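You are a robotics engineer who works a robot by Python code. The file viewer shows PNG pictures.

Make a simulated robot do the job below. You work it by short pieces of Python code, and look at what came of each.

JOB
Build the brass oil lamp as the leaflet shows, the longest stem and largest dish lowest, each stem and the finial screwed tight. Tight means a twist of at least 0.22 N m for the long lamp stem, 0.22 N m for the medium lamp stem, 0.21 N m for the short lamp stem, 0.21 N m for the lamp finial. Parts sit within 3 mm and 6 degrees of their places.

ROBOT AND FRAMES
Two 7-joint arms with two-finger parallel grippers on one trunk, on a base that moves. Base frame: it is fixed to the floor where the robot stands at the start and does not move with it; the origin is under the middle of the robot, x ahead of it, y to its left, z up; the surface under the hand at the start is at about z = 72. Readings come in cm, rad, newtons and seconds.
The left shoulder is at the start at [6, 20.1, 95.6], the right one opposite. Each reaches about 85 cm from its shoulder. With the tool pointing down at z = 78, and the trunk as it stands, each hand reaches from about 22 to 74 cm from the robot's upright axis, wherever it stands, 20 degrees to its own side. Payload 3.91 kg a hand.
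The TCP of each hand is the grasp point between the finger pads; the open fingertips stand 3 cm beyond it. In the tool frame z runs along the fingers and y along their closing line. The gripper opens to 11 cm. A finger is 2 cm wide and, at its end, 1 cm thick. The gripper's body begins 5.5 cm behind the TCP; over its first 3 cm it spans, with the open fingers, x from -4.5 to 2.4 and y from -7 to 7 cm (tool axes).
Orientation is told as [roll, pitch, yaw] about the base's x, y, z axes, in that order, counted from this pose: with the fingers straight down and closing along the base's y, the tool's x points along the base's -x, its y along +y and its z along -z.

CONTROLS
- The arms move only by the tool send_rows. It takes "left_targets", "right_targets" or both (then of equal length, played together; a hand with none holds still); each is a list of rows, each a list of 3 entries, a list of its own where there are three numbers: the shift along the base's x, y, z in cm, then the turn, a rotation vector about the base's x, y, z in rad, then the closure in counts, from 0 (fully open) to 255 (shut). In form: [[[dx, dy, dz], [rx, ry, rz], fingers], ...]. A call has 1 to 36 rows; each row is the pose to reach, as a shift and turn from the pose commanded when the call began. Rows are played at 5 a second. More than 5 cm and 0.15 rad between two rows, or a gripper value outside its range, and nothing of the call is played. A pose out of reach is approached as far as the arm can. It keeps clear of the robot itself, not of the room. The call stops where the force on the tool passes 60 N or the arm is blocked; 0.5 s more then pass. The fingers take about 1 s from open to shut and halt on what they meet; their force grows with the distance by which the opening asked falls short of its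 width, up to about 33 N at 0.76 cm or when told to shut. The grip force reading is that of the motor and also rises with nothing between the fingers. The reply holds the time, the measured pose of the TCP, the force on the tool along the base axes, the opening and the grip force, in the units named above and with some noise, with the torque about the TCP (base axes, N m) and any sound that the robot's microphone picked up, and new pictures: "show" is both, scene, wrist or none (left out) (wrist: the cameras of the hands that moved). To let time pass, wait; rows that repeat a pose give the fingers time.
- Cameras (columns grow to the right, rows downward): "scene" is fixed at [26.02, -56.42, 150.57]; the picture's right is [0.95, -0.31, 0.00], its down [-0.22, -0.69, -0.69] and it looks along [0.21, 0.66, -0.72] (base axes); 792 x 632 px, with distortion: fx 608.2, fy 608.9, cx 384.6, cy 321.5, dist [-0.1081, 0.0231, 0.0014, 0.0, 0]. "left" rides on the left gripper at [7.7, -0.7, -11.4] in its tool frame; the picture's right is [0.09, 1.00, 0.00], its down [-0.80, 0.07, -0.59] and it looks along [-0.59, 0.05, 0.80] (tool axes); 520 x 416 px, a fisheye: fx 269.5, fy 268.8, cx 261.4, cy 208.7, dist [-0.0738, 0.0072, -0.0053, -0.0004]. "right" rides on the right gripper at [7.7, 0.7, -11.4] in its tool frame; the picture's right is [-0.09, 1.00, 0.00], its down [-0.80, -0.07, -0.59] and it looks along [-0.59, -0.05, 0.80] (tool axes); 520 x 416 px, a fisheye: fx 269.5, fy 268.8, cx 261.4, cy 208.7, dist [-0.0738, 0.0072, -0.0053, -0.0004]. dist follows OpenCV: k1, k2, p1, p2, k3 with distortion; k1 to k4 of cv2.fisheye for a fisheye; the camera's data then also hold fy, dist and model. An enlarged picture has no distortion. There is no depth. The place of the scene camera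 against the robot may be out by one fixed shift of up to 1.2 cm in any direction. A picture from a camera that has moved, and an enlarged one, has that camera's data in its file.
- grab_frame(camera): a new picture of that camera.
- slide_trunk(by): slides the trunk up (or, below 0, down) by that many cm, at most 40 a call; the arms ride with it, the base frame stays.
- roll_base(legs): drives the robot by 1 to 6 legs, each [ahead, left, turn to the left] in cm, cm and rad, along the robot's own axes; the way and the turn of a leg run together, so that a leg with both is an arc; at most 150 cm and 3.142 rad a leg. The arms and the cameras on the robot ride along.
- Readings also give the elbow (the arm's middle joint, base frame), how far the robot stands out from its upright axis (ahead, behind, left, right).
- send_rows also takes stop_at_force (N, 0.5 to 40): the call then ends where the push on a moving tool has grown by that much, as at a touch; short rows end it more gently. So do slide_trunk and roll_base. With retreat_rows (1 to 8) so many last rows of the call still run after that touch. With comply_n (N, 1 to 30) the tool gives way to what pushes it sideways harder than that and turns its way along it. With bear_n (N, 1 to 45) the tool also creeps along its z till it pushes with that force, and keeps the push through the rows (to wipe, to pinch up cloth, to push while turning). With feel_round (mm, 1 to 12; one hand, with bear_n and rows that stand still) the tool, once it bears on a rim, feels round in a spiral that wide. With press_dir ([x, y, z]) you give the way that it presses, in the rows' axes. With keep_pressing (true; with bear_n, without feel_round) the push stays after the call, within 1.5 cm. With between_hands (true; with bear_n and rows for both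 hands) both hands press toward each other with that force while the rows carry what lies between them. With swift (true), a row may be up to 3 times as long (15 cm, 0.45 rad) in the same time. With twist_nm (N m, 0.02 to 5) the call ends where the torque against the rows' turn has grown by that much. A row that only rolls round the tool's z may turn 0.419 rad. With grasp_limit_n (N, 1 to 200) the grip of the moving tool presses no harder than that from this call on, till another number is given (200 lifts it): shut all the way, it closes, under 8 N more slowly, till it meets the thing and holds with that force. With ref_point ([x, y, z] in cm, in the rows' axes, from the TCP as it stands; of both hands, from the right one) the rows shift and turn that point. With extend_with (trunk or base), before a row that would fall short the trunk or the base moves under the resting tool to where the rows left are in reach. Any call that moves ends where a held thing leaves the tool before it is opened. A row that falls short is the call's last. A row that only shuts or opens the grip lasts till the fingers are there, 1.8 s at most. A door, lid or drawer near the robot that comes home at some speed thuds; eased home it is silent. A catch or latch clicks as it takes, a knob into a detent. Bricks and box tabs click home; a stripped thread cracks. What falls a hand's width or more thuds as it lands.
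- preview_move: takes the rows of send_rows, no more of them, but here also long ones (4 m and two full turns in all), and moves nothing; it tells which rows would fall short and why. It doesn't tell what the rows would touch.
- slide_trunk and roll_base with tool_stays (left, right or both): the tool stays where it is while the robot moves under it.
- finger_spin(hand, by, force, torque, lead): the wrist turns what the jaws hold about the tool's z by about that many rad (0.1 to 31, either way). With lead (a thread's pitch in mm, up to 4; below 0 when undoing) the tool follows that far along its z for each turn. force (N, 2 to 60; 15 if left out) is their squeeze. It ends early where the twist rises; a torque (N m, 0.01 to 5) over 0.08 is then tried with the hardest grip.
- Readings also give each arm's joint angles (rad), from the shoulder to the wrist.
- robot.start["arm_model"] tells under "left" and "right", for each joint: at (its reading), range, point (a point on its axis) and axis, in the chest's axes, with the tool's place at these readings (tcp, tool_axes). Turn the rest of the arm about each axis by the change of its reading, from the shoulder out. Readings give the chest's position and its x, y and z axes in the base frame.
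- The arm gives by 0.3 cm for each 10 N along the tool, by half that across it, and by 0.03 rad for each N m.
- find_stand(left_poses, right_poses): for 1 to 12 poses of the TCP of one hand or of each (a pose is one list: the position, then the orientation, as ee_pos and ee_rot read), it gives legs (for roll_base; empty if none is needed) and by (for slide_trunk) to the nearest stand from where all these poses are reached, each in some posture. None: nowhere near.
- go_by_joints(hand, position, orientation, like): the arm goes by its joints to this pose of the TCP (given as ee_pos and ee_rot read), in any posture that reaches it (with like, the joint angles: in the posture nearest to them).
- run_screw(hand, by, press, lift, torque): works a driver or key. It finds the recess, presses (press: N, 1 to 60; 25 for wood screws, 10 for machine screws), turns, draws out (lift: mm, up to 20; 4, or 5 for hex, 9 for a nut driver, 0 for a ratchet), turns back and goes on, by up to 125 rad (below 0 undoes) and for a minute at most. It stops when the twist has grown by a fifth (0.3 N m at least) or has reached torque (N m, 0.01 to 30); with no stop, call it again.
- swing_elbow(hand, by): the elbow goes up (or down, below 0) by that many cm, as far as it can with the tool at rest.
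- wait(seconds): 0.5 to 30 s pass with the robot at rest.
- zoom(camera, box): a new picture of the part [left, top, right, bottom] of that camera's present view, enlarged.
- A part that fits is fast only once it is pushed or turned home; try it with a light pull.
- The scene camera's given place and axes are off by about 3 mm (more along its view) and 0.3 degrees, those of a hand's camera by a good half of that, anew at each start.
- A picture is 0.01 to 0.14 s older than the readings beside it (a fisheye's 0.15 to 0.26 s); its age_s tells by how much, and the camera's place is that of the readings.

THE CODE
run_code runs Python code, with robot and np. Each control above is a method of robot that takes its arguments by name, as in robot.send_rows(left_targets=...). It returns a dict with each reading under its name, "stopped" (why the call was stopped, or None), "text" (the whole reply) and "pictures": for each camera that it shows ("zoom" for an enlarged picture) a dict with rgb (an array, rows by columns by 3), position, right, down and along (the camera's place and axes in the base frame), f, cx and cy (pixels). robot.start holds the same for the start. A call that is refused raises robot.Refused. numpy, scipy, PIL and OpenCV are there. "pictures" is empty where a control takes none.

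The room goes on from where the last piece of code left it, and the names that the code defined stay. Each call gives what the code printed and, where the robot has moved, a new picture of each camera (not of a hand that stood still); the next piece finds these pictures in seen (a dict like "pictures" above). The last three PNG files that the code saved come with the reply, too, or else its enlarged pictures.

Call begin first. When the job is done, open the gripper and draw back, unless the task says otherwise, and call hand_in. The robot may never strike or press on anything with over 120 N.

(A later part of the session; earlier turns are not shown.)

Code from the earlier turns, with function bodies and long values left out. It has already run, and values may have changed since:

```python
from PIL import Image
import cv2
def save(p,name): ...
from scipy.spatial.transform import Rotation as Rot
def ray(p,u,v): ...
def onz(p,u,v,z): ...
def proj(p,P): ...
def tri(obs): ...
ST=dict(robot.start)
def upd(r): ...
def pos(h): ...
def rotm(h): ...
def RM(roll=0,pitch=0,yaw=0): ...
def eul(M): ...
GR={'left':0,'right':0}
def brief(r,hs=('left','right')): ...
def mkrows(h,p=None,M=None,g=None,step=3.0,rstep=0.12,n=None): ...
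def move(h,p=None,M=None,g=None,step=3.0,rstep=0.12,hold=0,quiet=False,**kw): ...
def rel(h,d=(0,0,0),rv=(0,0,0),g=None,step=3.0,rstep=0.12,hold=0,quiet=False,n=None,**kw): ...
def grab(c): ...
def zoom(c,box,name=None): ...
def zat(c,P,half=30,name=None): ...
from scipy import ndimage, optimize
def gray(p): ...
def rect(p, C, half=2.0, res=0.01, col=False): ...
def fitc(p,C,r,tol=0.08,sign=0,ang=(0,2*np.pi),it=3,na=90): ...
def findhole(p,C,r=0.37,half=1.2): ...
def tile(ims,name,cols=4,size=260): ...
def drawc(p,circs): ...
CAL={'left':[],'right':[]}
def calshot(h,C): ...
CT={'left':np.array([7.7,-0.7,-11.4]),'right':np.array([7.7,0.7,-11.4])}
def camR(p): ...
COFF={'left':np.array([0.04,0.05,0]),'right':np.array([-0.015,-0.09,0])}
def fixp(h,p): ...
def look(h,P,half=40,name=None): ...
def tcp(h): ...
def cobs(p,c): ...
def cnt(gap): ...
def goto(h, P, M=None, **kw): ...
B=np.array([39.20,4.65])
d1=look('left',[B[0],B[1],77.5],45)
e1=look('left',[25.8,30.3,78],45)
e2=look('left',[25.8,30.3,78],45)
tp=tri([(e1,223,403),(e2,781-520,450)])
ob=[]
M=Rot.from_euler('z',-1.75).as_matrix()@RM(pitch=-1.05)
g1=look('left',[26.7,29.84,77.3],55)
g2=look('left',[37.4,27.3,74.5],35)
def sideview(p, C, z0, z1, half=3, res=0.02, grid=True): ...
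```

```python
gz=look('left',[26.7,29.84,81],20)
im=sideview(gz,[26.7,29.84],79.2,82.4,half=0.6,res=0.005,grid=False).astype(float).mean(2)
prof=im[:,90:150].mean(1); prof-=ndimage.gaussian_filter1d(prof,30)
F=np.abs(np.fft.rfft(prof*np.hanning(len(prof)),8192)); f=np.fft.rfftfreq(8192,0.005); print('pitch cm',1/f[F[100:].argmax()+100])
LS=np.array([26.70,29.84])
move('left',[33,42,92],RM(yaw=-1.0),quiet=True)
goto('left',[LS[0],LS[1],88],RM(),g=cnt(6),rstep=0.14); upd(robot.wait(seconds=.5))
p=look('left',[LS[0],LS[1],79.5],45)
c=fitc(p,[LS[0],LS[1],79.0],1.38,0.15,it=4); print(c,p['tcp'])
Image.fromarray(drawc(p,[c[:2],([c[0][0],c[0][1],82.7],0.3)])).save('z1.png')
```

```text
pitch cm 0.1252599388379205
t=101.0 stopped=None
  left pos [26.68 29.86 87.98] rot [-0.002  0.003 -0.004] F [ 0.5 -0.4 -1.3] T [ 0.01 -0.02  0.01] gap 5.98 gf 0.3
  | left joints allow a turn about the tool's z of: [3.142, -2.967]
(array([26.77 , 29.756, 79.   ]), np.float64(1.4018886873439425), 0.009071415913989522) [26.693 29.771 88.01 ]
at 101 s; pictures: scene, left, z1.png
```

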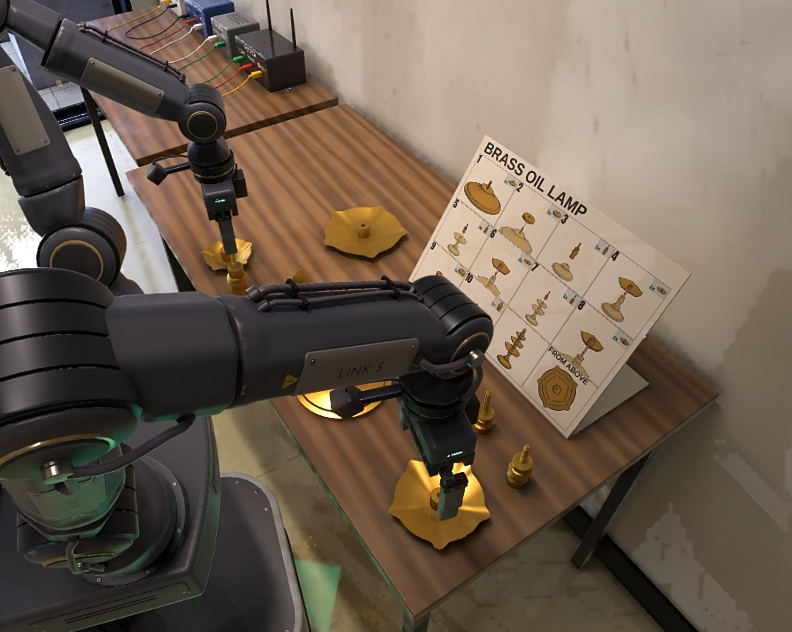

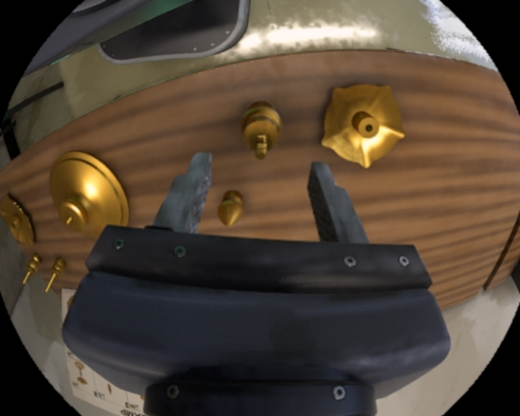

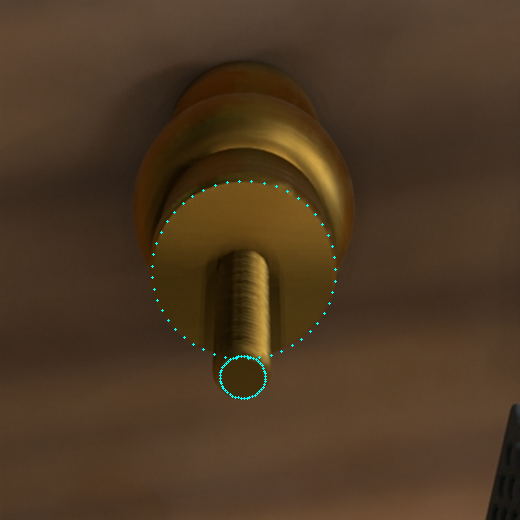

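```python
rel('left',[0.05,-0.01,80.3-88.01],step=1.5,stop_at_force=5)
p=look('left',[LS[0],LS[1],80.5],50)
c=fitc(p,[LS[0],LS[1],79.0],1.39,0.15,it=4); print(c,p['tcp'],c[0]-p['tcp'])
c2=fitc(p,[c[0][0],c[0][1],82.7],0.3,0.1,it=3); print(c2,c2[0]-p['tcp'])
Image.fromarray(drawc(p,[c[:2],c2[:2]])).save('z1.png')
```

```text
t=104.9 stopped=None
  left pos [26.71 29.95 80.16] rot [-0.002  0.005 -0.006] F [-0.9  0.1 -0.5] T [0.   0.02 0.  ] gap 5.98 gf 0.1
  | left joints allow a turn about the tool's z of: [3.142, -2.967]
(array([26.492, 29.83 , 79.   ]), np.float64(1.347607749249012), 0.003219921145595661) [26.703 29.876 80.205] [-0.212 -0.046 -1.205]
(array([26.453, 29.831, 82.7  ]), np.float64(0.2828528453430034), 0.0023105991625390065) [-0.25  -0.045  2.495]
at 105 s; pictures: scene, left, z1.png
```

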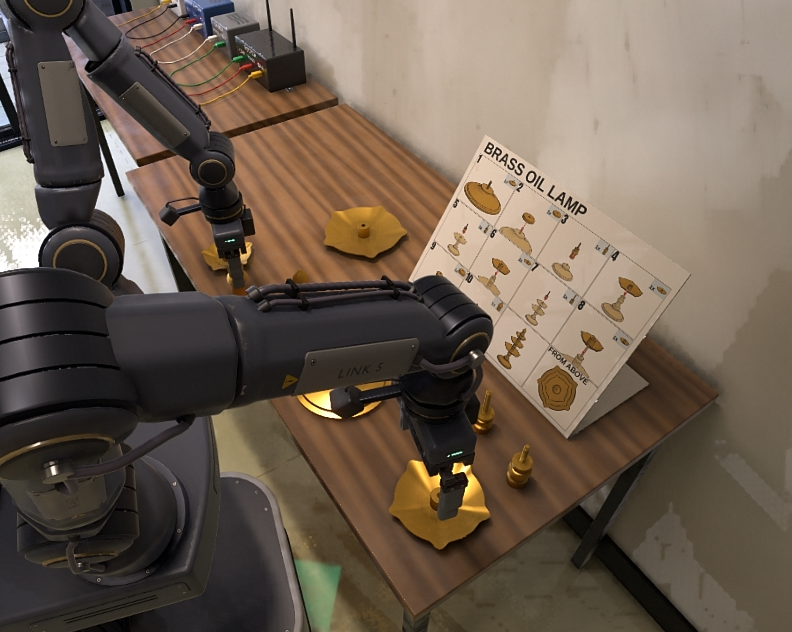

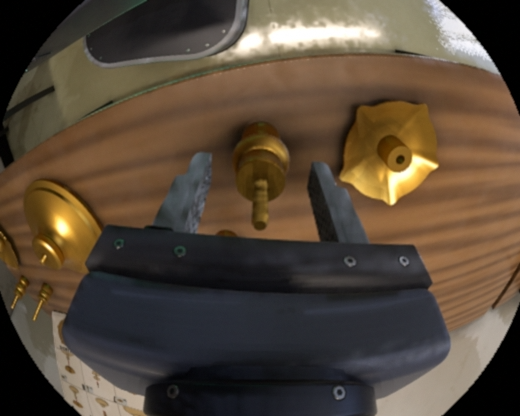

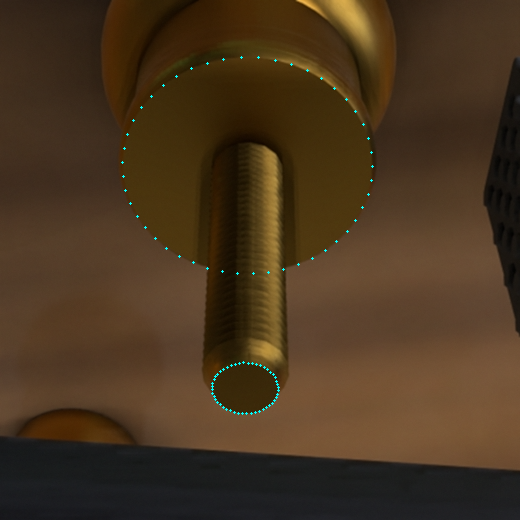

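```python
def W(s=0.5): return upd(robot.wait(seconds=s))
W()
p=look('left',[LS[0],LS[1],80.5],50)
c=fitc(p,[LS[0],LS[1],79.0],1.39,0.15,it=4); print(c,p['tcp'],c[0]-p['tcp'])
c2=fitc(p,[c[0][0],c[0][1],82.7],0.3,0.1,it=3); print(c2,c2[0]-p['tcp'])
Image.fromarray(drawc(p,[c[:2],c2[:2]])).save('z1.png')
```

```text
(array([26.631, 29.841, 79.   ]), np.float64(1.3758744610941938), 0.0050777552831893225) [26.688 29.871 80.24 ] [-0.057 -0.03  -1.24 ]
(array([26.66 , 29.848, 82.7  ]), np.float64(0.29053248917232355), 0.001982623977865694) [-0.028 -0.022  2.46 ]
at 105 s; pictures: scene, z1.png
```

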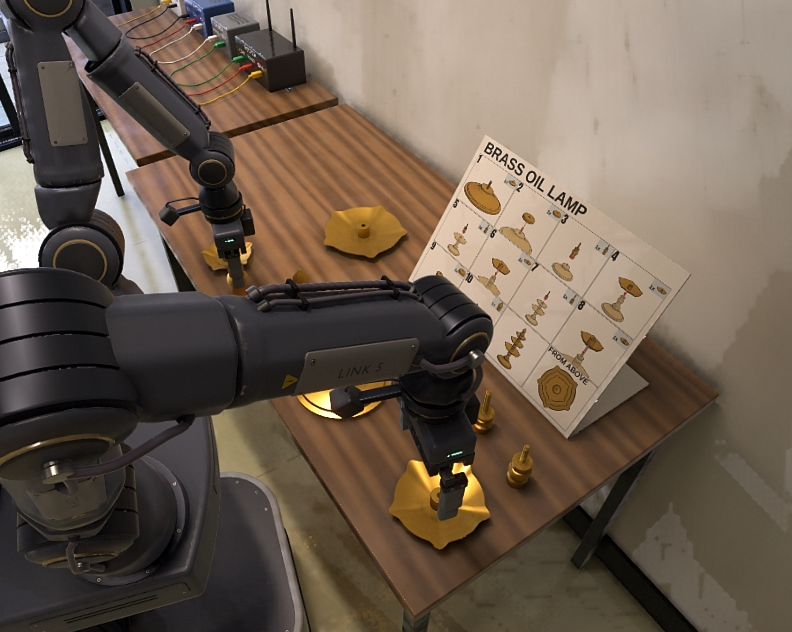

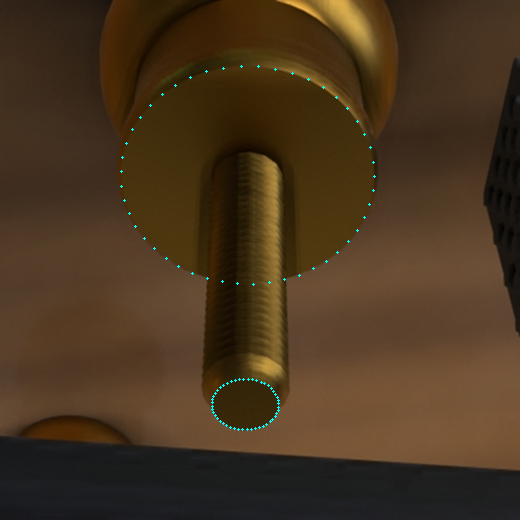

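```python
rel('left',[-0.03,-0.02,0.05],[0.002,-0.004,0],quiet=True)
rel('left',g=255,hold=2,grasp_limit_n=200); W()
def inhand(h,ztop,ztip,rtop=1.38,name='z1.png',half=50):
    # ztop, ztip: heights of top face and stud tip over the tcp (world up)
    t=tcp(h); p=look(h,t+[0,0,(ztop+ztip)/2-0.3],half)
    c=fitc(p,t+[0,0,ztop],rtop,0.15,it=4); c2=fitc(p,[c[0][0],c[0][1],t[2]+ztip],0.29,0.1,it=3)
    print('top',p['M'].T@(c[0]-t),round(c[1],3),round(c[2],4),'tip',p['M'].T@(c2[0]-t),round(c2[1],3),round(c2[2],4),'tcp',t)
    Image.fromarray(drawc(p,[c[:2],c2[:2]])).save(name)
    return p
tz=tcp('left')[2]; print(tz)
p=inhand('left',79-tz,82.7-tz)
rel('left',[0,0,9],step=1.5); W()
p=inhand('left',79-tz,82.7-tz)
```

```text
t=107.3 stopped=None
  left pos [26.66 29.79 80.14] rot [-0.003 -0.002 -0.006] F [ 0.  -1.3  0.1] T [-0.09  0.01  0.04] gap 2.79 gf 33.0
  | left joints allow a turn about the tool's z of: [3.142, -2.967]
80.23202279670292
top [0.116 0.012 1.232] 1.373 0.0054 tip [ 0.099 -0.005 -2.468] 0.29 0.0023 tcp [26.693 29.815 80.232]
t=109.5 stopped=None
  left pos [26.68 29.85 89.4 ] rot [ 0.     0.    -0.007] F [ 0.2  0.3 -4.5] T [-0.03  0.01  0.01] gap 0.73 gf 32.6
  | left joints allow a turn about the tool's z of: [3.142, -2.967]
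top [-0.101 -0.089  1.232] 1.362 0.0252 tip [-0.043 -0.027 -2.468] 0.335 0.0298 tcp [26.697 29.833 89.33 ]
at 110 s; pictures: scene, left, z1.png
```

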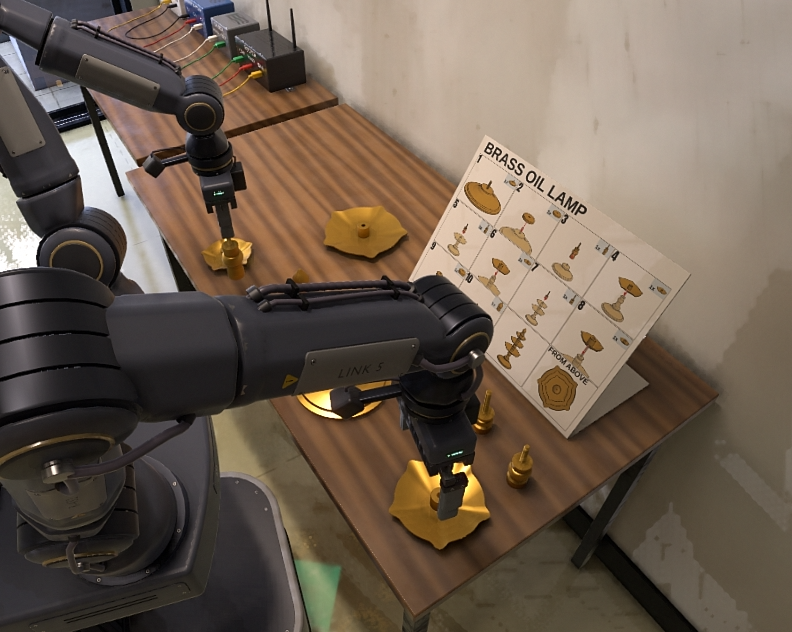

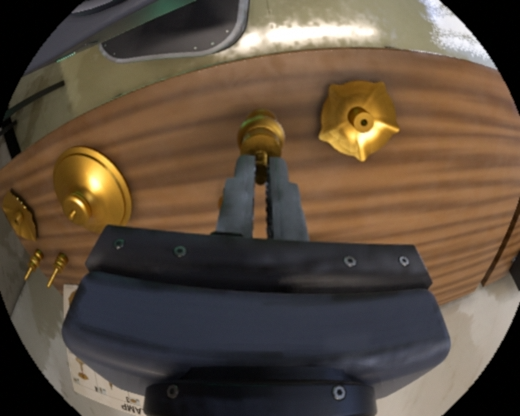

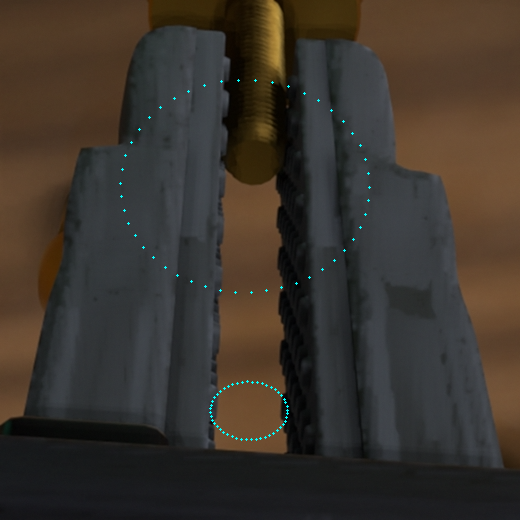

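```python
sz=zoom('scene',[185,190,285,300],'z1.png')
t=tcp('left'); p=look('left',t+[0,0,-4],45,'z2.png')
for zz in (87.5,88,88.5): print(zz,onz(p,*proj(p,t+[0,0,zz-t[2]])[0],zz),proj(p,t+[0,0,zz-t[2]]))
r=W(1.0); brief(r,('left',))
```

```text
87.5 [26.698 29.832 87.5  ] [[253.384 367.47 ]]
88 [26.698 29.832 88.   ] [[253.229 392.517]]
88.5 [26.698 29.832 88.5  ] [[253.065 418.957]]
t=111.0 stopped=None
  left pos [26.67 29.86 89.38] rot [ 0.     0.    -0.007] F [ 0.3  0.5 -4.7] T [ 0.02  0.02 -0.02] gap 0.73 gf 32.7
at 111 s; pictures: scene, z1.png, z2.png
```

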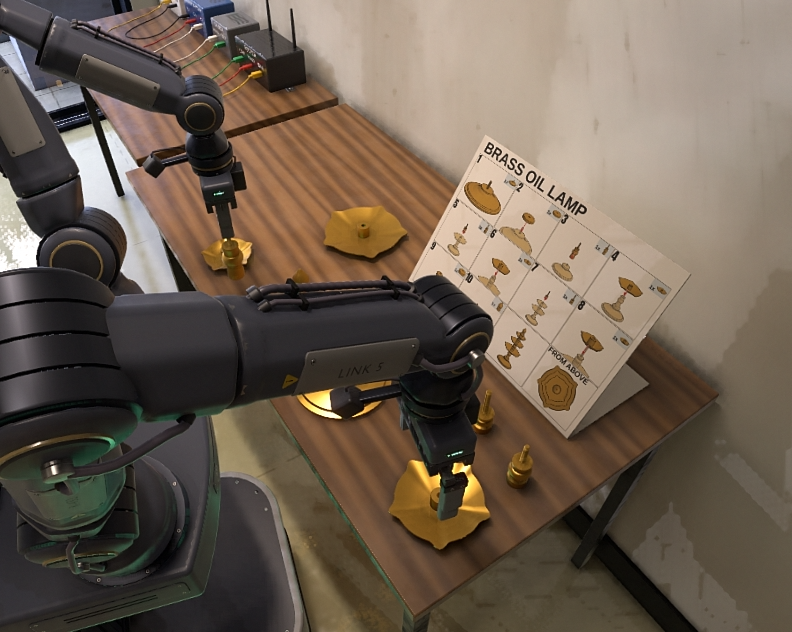

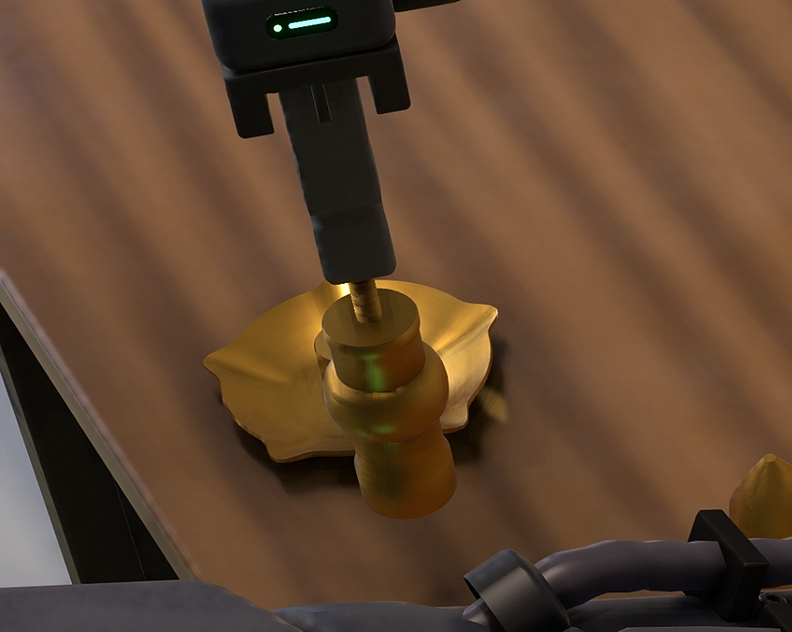

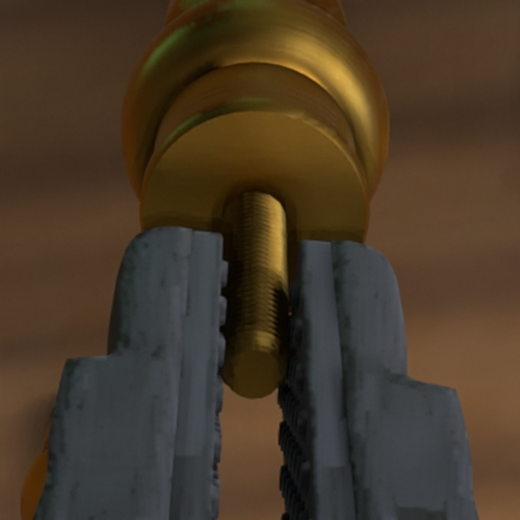

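```python
rel('left',[0,0,-3.5],step=0.7,stop_at_force=3)
r=rel('left',[0,0,-3.0],n=20,stop_at_force=4); print(tcp('left'))
r=W(1.0); brief(r,('left',))
```

```text
t=112.8 stopped=None
  left pos [26.57 29.73 85.88] rot [ 0.     0.    -0.007] F [-0.8  0.6 -3.5] T [0.02 0.01 0.  ] gap 0.73 gf 32.9
  | left joints allow a turn about the tool's z of: [3.142, -2.967]
t=115.8 stopped=stopped in row 12 (left hand): the force on the tool changed by as much as was asked; the commanded pose now lies on the row's line, as far along as the tool got
  left pos [26.72 29.83 84.4 ] rot [ 0.     0.    -0.007] F [ 1.  -0.3 -4.6] T [ 0.   -0.01  0.03] gap 0.73 gf 32.9
  | left joints allow a turn about the tool's z of: [2.967, -2.793]
  | stopped in row 12 (left hand): the force on the tool changed by as much as was asked; the commanded pose now lies on the row's line, as far along as the tool got
[26.682 29.838 84.395]
t=116.8 stopped=None
  left pos [26.77 29.82 84.29] rot [ 0.     0.    -0.007] F [ 0.5  0.  -4.9] T [-0.01  0.03  0.01] gap 0.73 gf 33.0
at 117 s; pictures: scene, left
```

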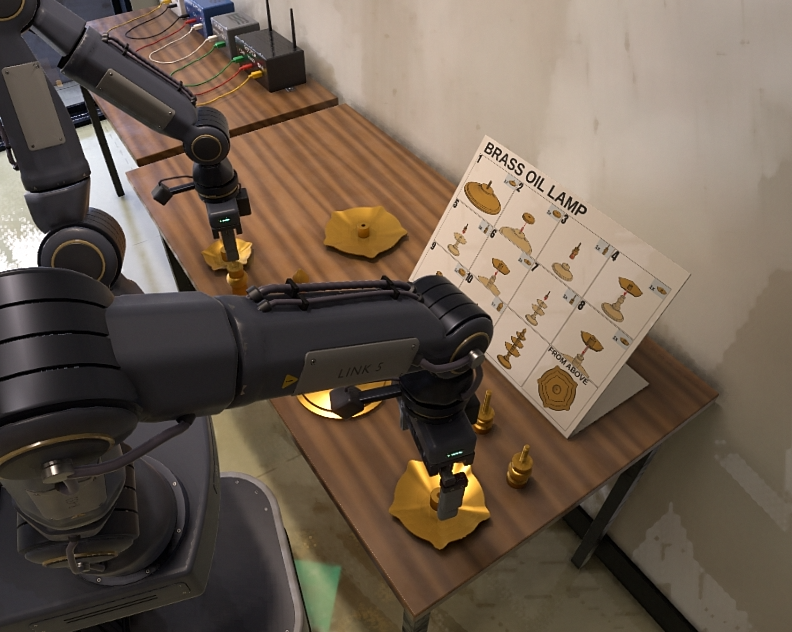

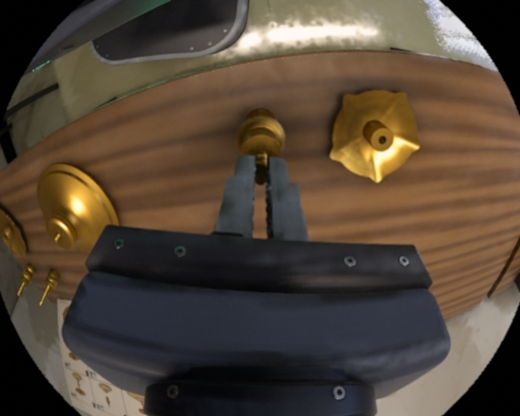

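```python
rel('left',[0,0,-0.18],hold=3)
rel('left',g=cnt(5),hold=3,quiet=True)
t=tcp('left'); rel('left',[0,0,80.55-t[2]],step=1,stop_at_force=5,quiet=True); W()
tz=tcp('left')[2]
p=inhand('left',79-tz,82.7-tz)
rel('left',g=255,hold=3); W()
p=inhand('left',79-tz,82.7-tz)
rel('left',[0,0,0.6],n=6,hold=3); W()
p=inhand('left',79-tz,82.7-tz)
```

```text
t=117.6 stopped=None
  left pos [26.78 29.82 84.27] rot [ 0.001 -0.002 -0.007] F [0.7 1.3 1.8] T [-0.01  0.01  0.  ] gap 0.73 gf 33.0
  | left joints allow a turn about the tool's z of: [2.967, -2.793]
top [0.054 0.045 1.473] 1.377 0.003 tip [ 0.026  0.048 -2.227] 0.291 0.0022 tcp [26.784 29.758 80.473]
t=123.2 stopped=None
  left pos [26.81 29.79 80.42] rot [ 0.003  0.003 -0.003] F [-2.2  0.7  1.7] T [ 0.1   0.01 -0.03] gap 2.81 gf 33.2
  | left joints allow a turn about the tool's z of: [3.142, -2.967]
top [-0.    -0.002  1.473] 1.379 0.0048 tip [-0.033  0.018 -2.227] 0.292 0.0024 tcp [26.704 29.831 80.515]
t=125.6 stopped=None
  left pos [26.7  29.84 80.86] rot [-0.001 -0.001 -0.005] F [ 0.3 -1.2 -3.6] T [0.06 0.   0.02] gap 2.81 gf 33.1
  | left joints allow a turn about the tool's z of: [3.142, -2.967]
top [ 0.032 -0.007  1.473] 1.373 0.0056 tip [-0.022  0.015 -2.227] 0.29 0.0028 tcp [26.727 29.825 80.859]
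at 126 s; pictures: scene, left, z1.png
```

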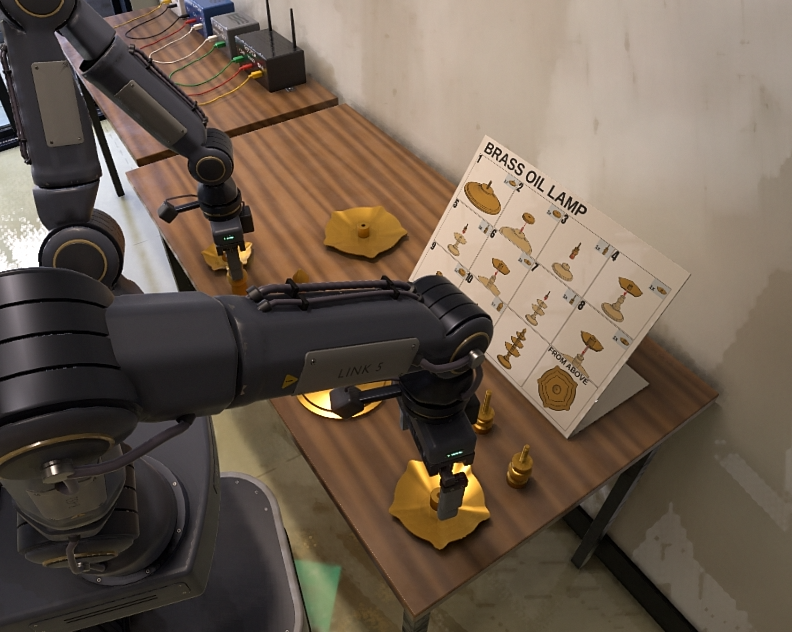

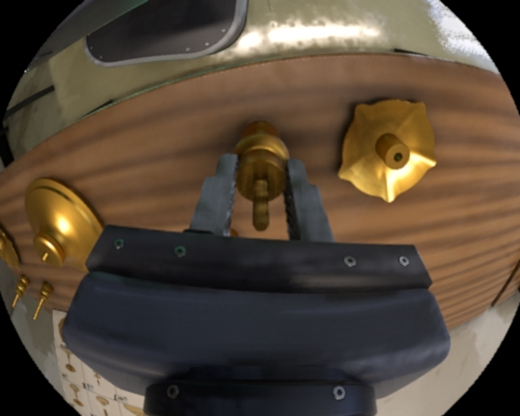

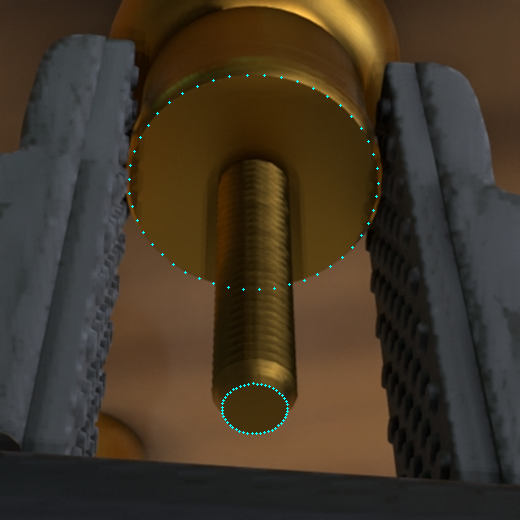

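```python
rel('left',[0,0,-0.95],n=10,hold=4); W()
p=inhand('left',-1.473,2.227)
rel('left',[0,0,1.5],n=10,hold=2); W()
p=inhand('left',-1.473,2.227)
rel('left',[0,0,2.0],n=6,hold=2); W()
p=inhand('left',-1.473,2.227)
```

```text
t=129.0 stopped=None
  left pos [26.85 29.73 80.43] rot [ 0.004 -0.002 -0.005] F [-1.2  1.6 11.1] T [0.13 0.01 0.  ] gap 2.81 gf 32.9
  | left joints allow a turn about the tool's z of: [3.142, -4.538]
top [ 0.061 -0.01   1.473] 1.376 0.005 tip [ 0.024  0.009 -2.227] 0.291 0.0027 tcp [26.738 29.763 80.464]
t=132.0 stopped=None
  left pos [26.8  29.7  81.63] rot [ 0.     0.    -0.004] F [ 0.  -0.2 -4.2] T [ 0.    0.03 -0.02] gap 2.81 gf 32.8
  | left joints allow a turn about the tool's z of: [3.142, -2.967]
top [ 0.035 -0.01   1.473] 1.376 0.0049 tip [-0.     0.006 -2.227] 0.291 0.0024 tcp [26.756 29.735 81.65 ]
t=134.2 stopped=None
  left pos [26.75 29.79 83.59] rot [-0.002  0.    -0.004] F [ 0.3 -0.9 -4.8] T [ 0.   -0.01 -0.01] gap 2.81 gf 33.0
  | left joints allow a turn about the tool's z of: [2.967, -2.793]
top [ 0.062 -0.011  1.473] 1.371 0.0064 tip [ 0.025  0.007 -2.227] 0.29 0.0024 tcp [26.771 29.77  83.56 ]
at 135 s; pictures: scene, left, z1.png
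```

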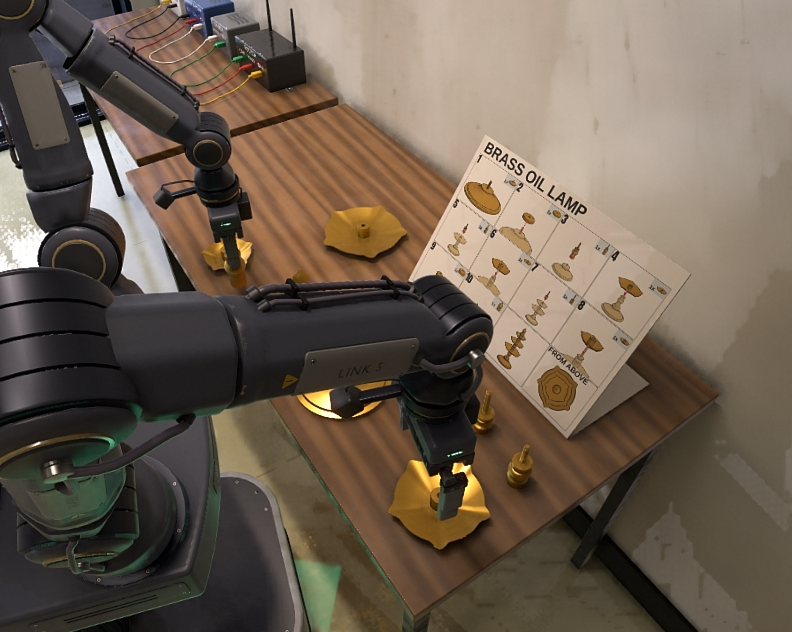

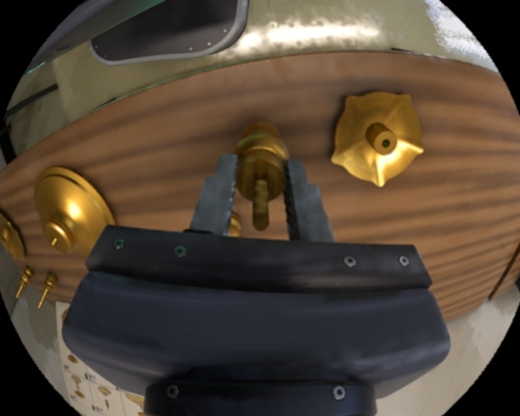

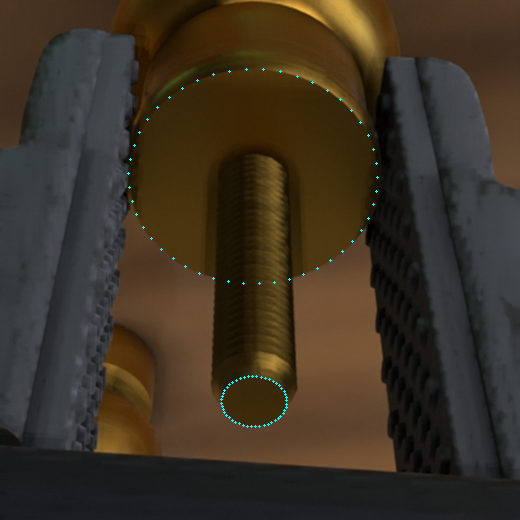

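```python
RT={h:Rot.from_matrix([c['M'].T@camR(c['p']) for c in CAL[h]]).mean().as_matrix() for h in CAL}
def fixp(h,p):
    p=dict(p); M=Rot.from_matrix([rotm(h),camR(p)@RT[h].T]).mean().as_matrix()
    o=0.5*(np.array(p['position'])+pos(h)+M@CT[h])
    p['tcp']=o-M@CT[h]; p['M']=M; C=M@RT[h]
    p['right'],p['down'],p['along']=C[:,0],C[:,1],C[:,2]
    p['position']=o+M@COFF[h]
    return p
def SM(az,tilt): return Rot.from_euler('z',az).as_matrix()@RM(pitch=-tilt)
Mr=SM(1.45,1.05)
rows=mkrows('right',[37,-12,84],Mr); print(len(rows),robot.preview_move(right_targets=rows)['text'])
rel('left',[0,0,5.5],step=0.6,quiet=True)
goto('left',[B[0],B[1],89],RM(),step=1.2); W()
p=inhand('left',-1.473,2.227)
```

```text
15 every row is in reach
t=142.9 stopped=None
  left pos [39.31  4.61 88.97] rot [ 0.     0.    -0.004] F [ 0.2  0.3 -3.3] T [-0.01 -0.04 -0.02] gap 2.81 gf 33.0
  | left joints allow a turn about the tool's z of: [4.363, -3.491]
top [ 0.101 -0.027  1.473] 1.424 0.0124 tip [ 0.051 -0.025 -2.227] 0.344 0.0148 tcp [39.341  4.589 88.97 ]
at 143 s; pictures: scene, left, z1.png
```

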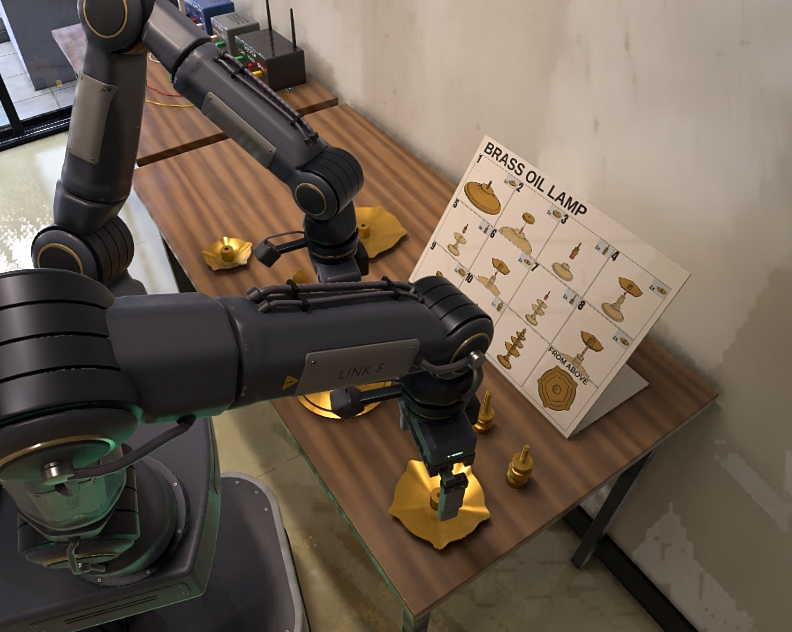

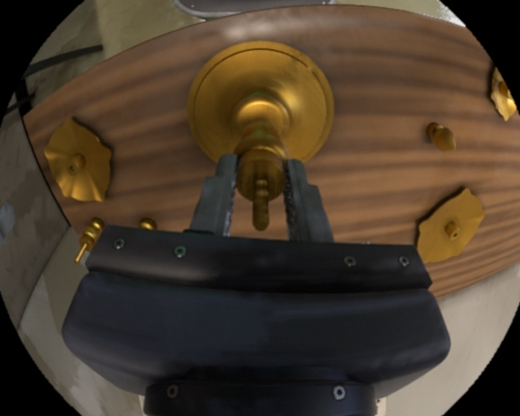

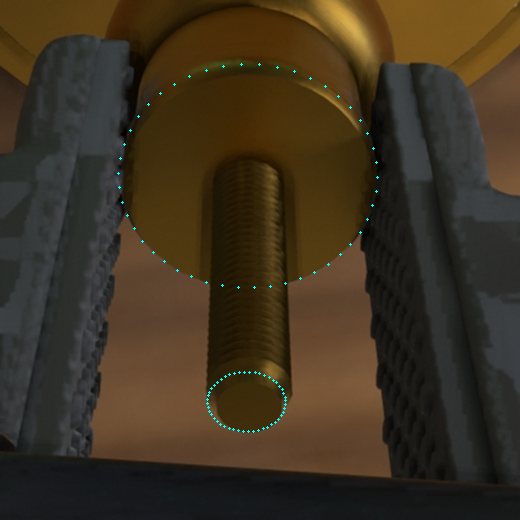

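```python
move('right',[37,-12,84],Mr); W()
s1=look('right',[B[0],B[1],80],50)
Image.fromarray(sideview(s1,B,74,87,half=4)).save('z1.png'); print(s1['position'])
pl=look('left',[B[0],B[1],73],100)
c=fitc(pl,[B[0],B[1],72.6],7.6,0.5,ang=(0.35*np.pi,1.65*np.pi),it=6); print(c)
Image.fromarray(drawc(pl,[c[:2]])).save('z2.png')
```

```text
t=146.8 stopped=None
  right pos [ 36.99 -12.01  83.87] rot [ 0.003 -1.056  1.448] F [-0.4  0.7 -0.2] T [ 0.01  0.   -0.04] gap 10.98 gf 0.1
  | right joints allow a turn about the tool's z of: [5.76, -2.269]
[ 34.706 -25.528  82.871]
(array([39.357,  4.521, 72.6  ]), np.float64(7.972212932655069), 0.006232406074401453)
at 147 s; pictures: scene, right, z1.png, z2.png
```

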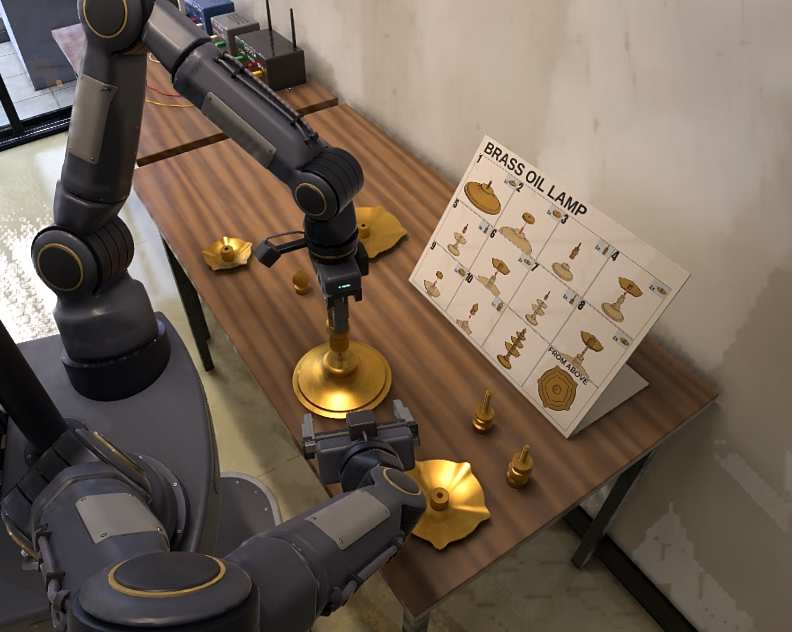

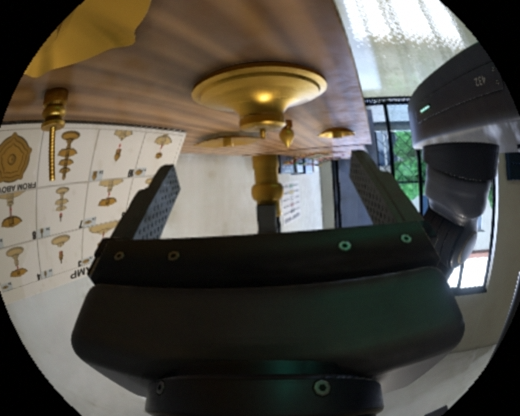

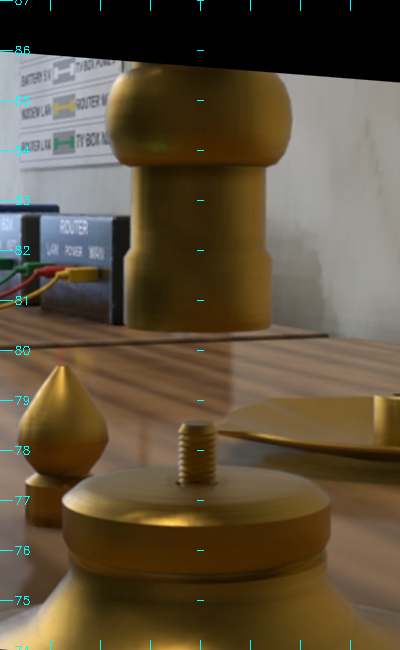

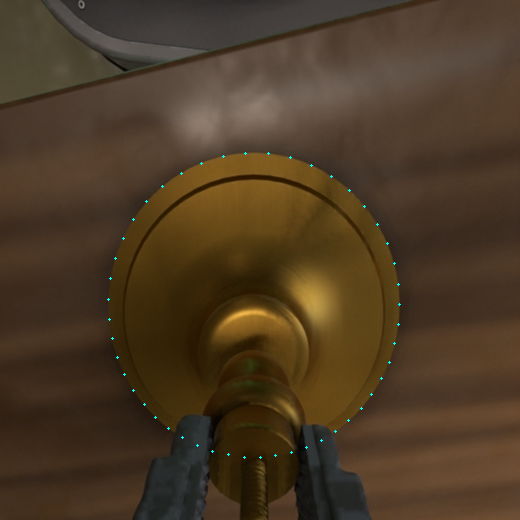

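```python
rel('left',[0,-0.06,-1.4],step=0.5,quiet=True)
r=rel('left',[0,0,-1.6],n=16,stop_at_force=5); W(); print(tcp('left'))
s1=look('right',[B[0],B[1],79],30)
Image.fromarray(sideview(s1,B,75.5,82,half=3,res=0.01)).save('z1.png')
```

```text
t=152.4 stopped=stopped in row 16 (left hand): the force on the tool changed by as much as was asked; the commanded pose now lies on the row's line, as far along as the tool got
  left pos [39.25  4.47 86.21] rot [0.005 0.002 0.004] F [-0.8  0.2 -5.5] T [0.07 0.06 0.03] gap 2.81 gf 33.2
  | left joints allow a turn about the tool's z of: [4.363, -3.491]
  | stopped in row 16 (left hand): the force on the tool changed by as much as was asked; the commanded pose now lies on the row's line, as far along as the tool got
[39.174  4.499 86.297]
at 153 s; pictures: scene, left, z1.png
```

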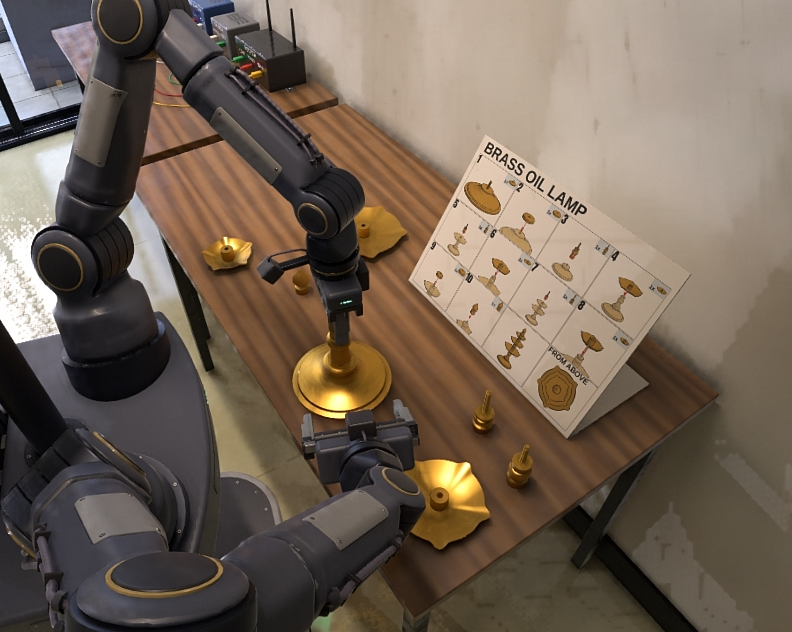

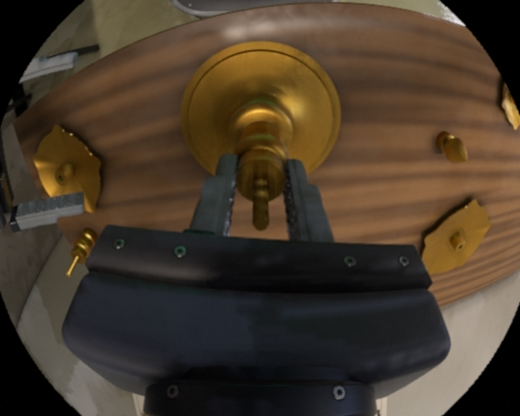

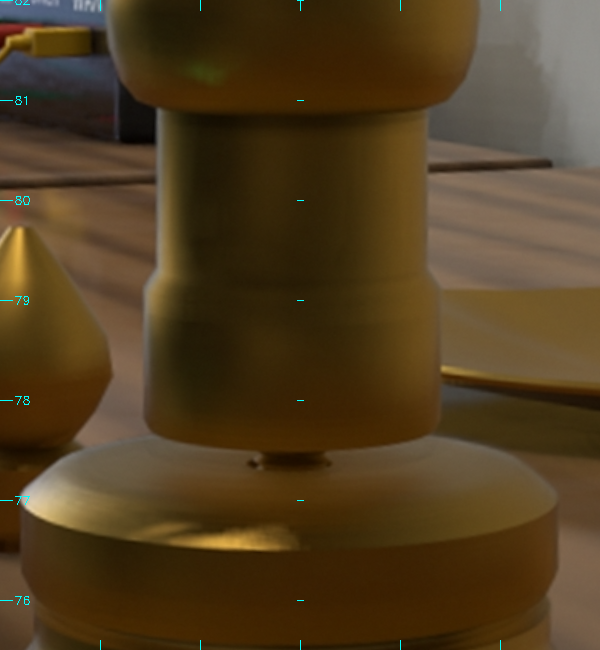

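```python
def turn(h,a,step=0.3,**kw):
    n=int(np.ceil(abs(a)/step)); z=rotm(h)[:,2]
    rows=[[[0,0,0],(np.array([0,0,-1.0])*a*(i+1)/n).tolist(),GR[h]] for i in range(n)]
    r=upd(robot.send_rows(**{h+'_targets':rows},**kw)); brief(r,(h,)); return r
try:
    r=turn('left',3.0,step=0.14,bear_n=4,twist_nm=0.12)
except robot.Refused as e: print('refused',e)
W(); print(tcp('left'))
s2=look('right',[B[0],B[1],79],30)
Image.fromarray(np.hstack([sideview(s,B,75.5,82,half=3,res=0.012) for s in (s1,s2)])).save('z1.png')
```

```text
t=157.9 stopped=None
  left pos [39.2   4.54 86.13] rot [-0.002 -0.005 -2.999] F [-1.9  2.4 -1.1] T [0.05 0.08 0.01] gap 2.81 gf 33.5
  | left joints allow a turn about the tool's z of: [1.396, -6.283]
[39.218  4.541 86.138]
at 158 s; pictures: scene, left, z1.png
```

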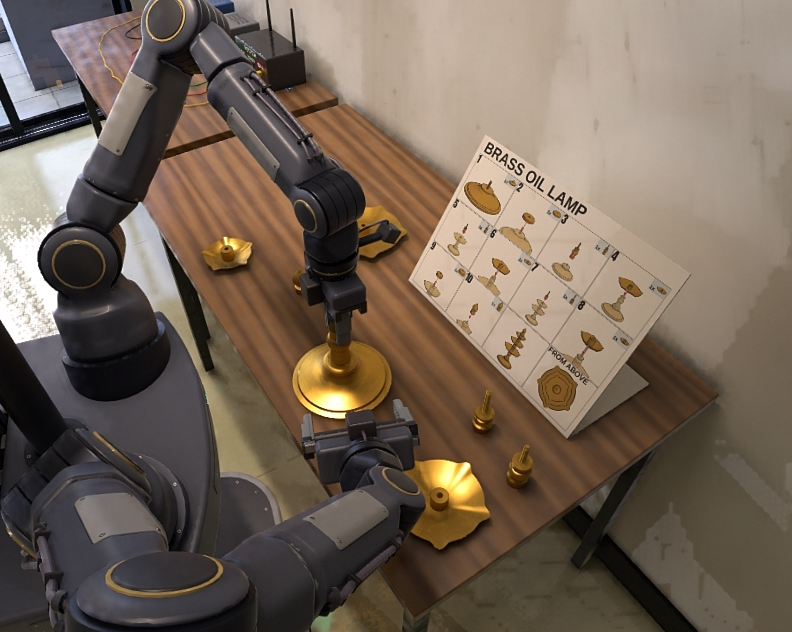

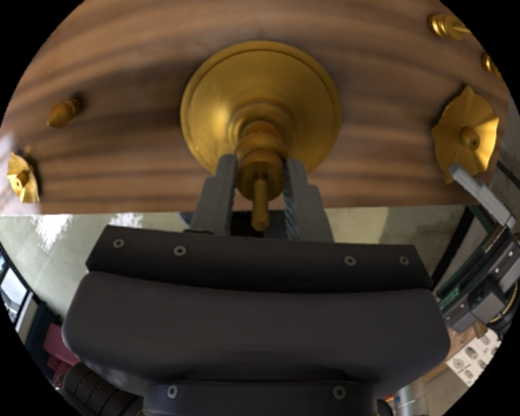

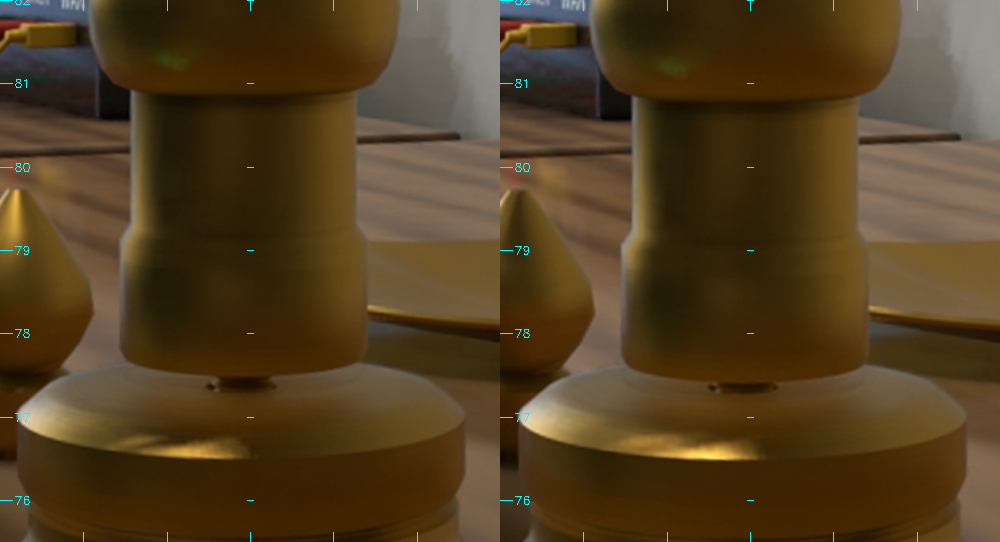

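```python
r=upd(robot.finger_spin(hand='left',by=26,lead=1.25,force=20)); brief(r,('left',)); print([k for k in r if k not in robot.start])
W(); print(tcp('left'))
s3=look('right',[B[0],B[1],79],30)
Image.fromarray(np.hstack([sideview(s,B,75.5,82,half=3,res=0.012) for s in (s2,s3)])).save('z1.png')
```

```text
t=237.1 stopped=it turns too hard, or the strokes slip, at about 0.45 N m
  left pos [39.27  4.53 85.78] rot [-0.005  0.004 -1.184] F [ 0.  -0.6 -0.8] T [ 0.02 -0.03  0.03] gap 4.40 gf 0.2
  | fingers rolled: 17.052
  | strokes: 9
  | stopped: it turns too hard, or the strokes slip, at about 0.45 N m
['left_mean force', 'right_mean force', 'fingers rolled', 'strokes']
[39.265  4.568 85.7  ]
at 238 s; pictures: scene, left, z1.png
```

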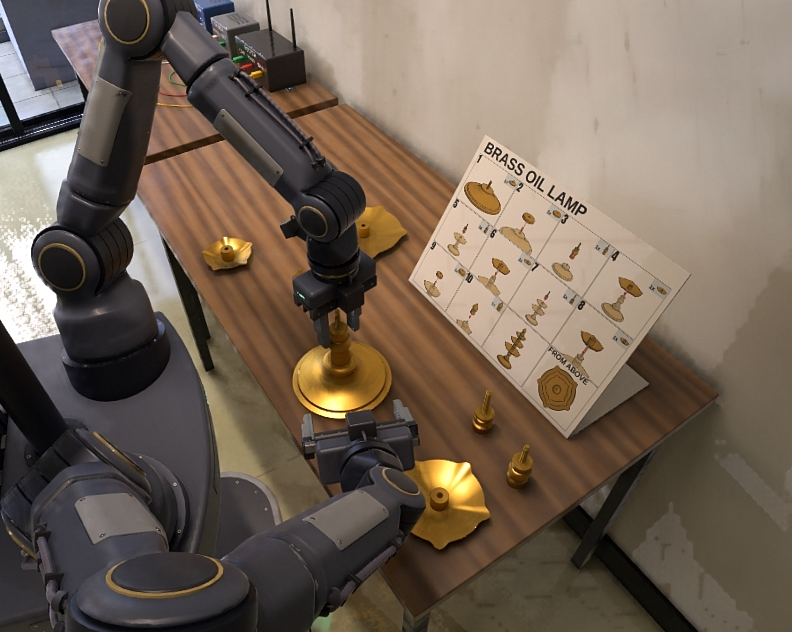

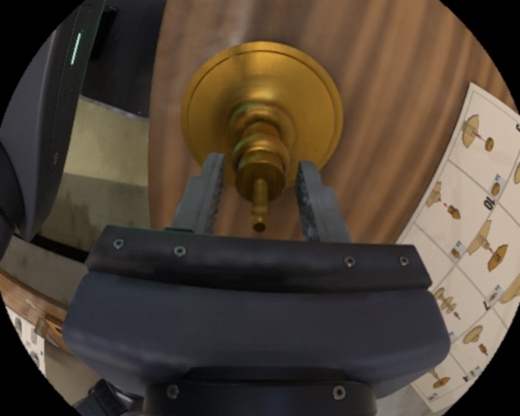

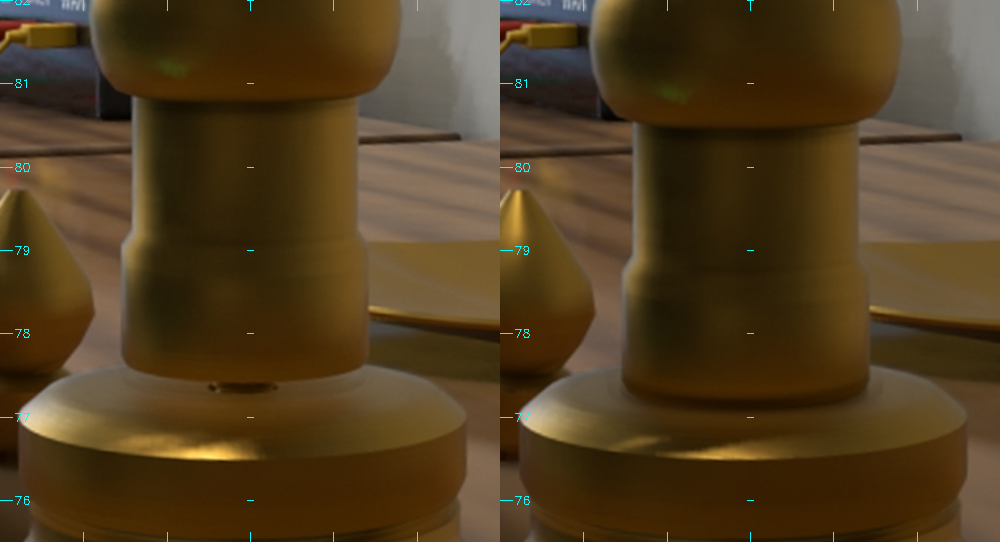

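```python
GR['left']=cnt(4.4)
def tz_mean(h,n=4):
    v=[]
    for i in range(n): v.append(W()[h+'_torque'][2])
    return float(np.mean(v))
def probe(h,target=0.30,step=0.012,maxa=0.5):
    t0=tz_mean(h,2); y0=ST[h+'_ee_rot'][2]; a=0
    print('start',t0,ST[h+'_force'])
    while a<maxa:
        r=rel(h,rv=[0,0,-step],n=1,hold=1,quiet=True); a+=step
        t=r[h+'_torque'][2]; extra=[l for l in r['text'].split('\n') if 'sound' in l or 'crack' in l or 'click' in l]
        print('a %.3f yaw %.3f Tz %.2f'%(a,ST[h+'_ee_rot'][2]-y0,t),r[h+'_force'],extra)
        if t>=target or extra: break
    print('mean Tz',tz_mean(h,3))
rel('left',[-0.03,0,0.05],quiet=True)
rel('left',g=255,hold=3,grasp_limit_n=200)
probe('left',0.28,step=0.008,maxa=0.1)
```

```text
t=239.5 stopped=None
  left pos [39.19  4.54 85.91] rot [-0.005  0.007 -1.184] F [1.6 1.6 1.9] T [ 0.06 -0.15  0.02] gap 2.79 gf 33.1
  | left joints allow a turn about the tool's z of: [3.142, -4.712]
start -0.010000000000000002 [1.6, 2.4, 1.9]
a 0.008 yaw 0.000 Tz 0.32 [1.2, 2.2, 2.4] []
mean Tz 0.15666666666666668
at 243 s; pictures: scene, left
```

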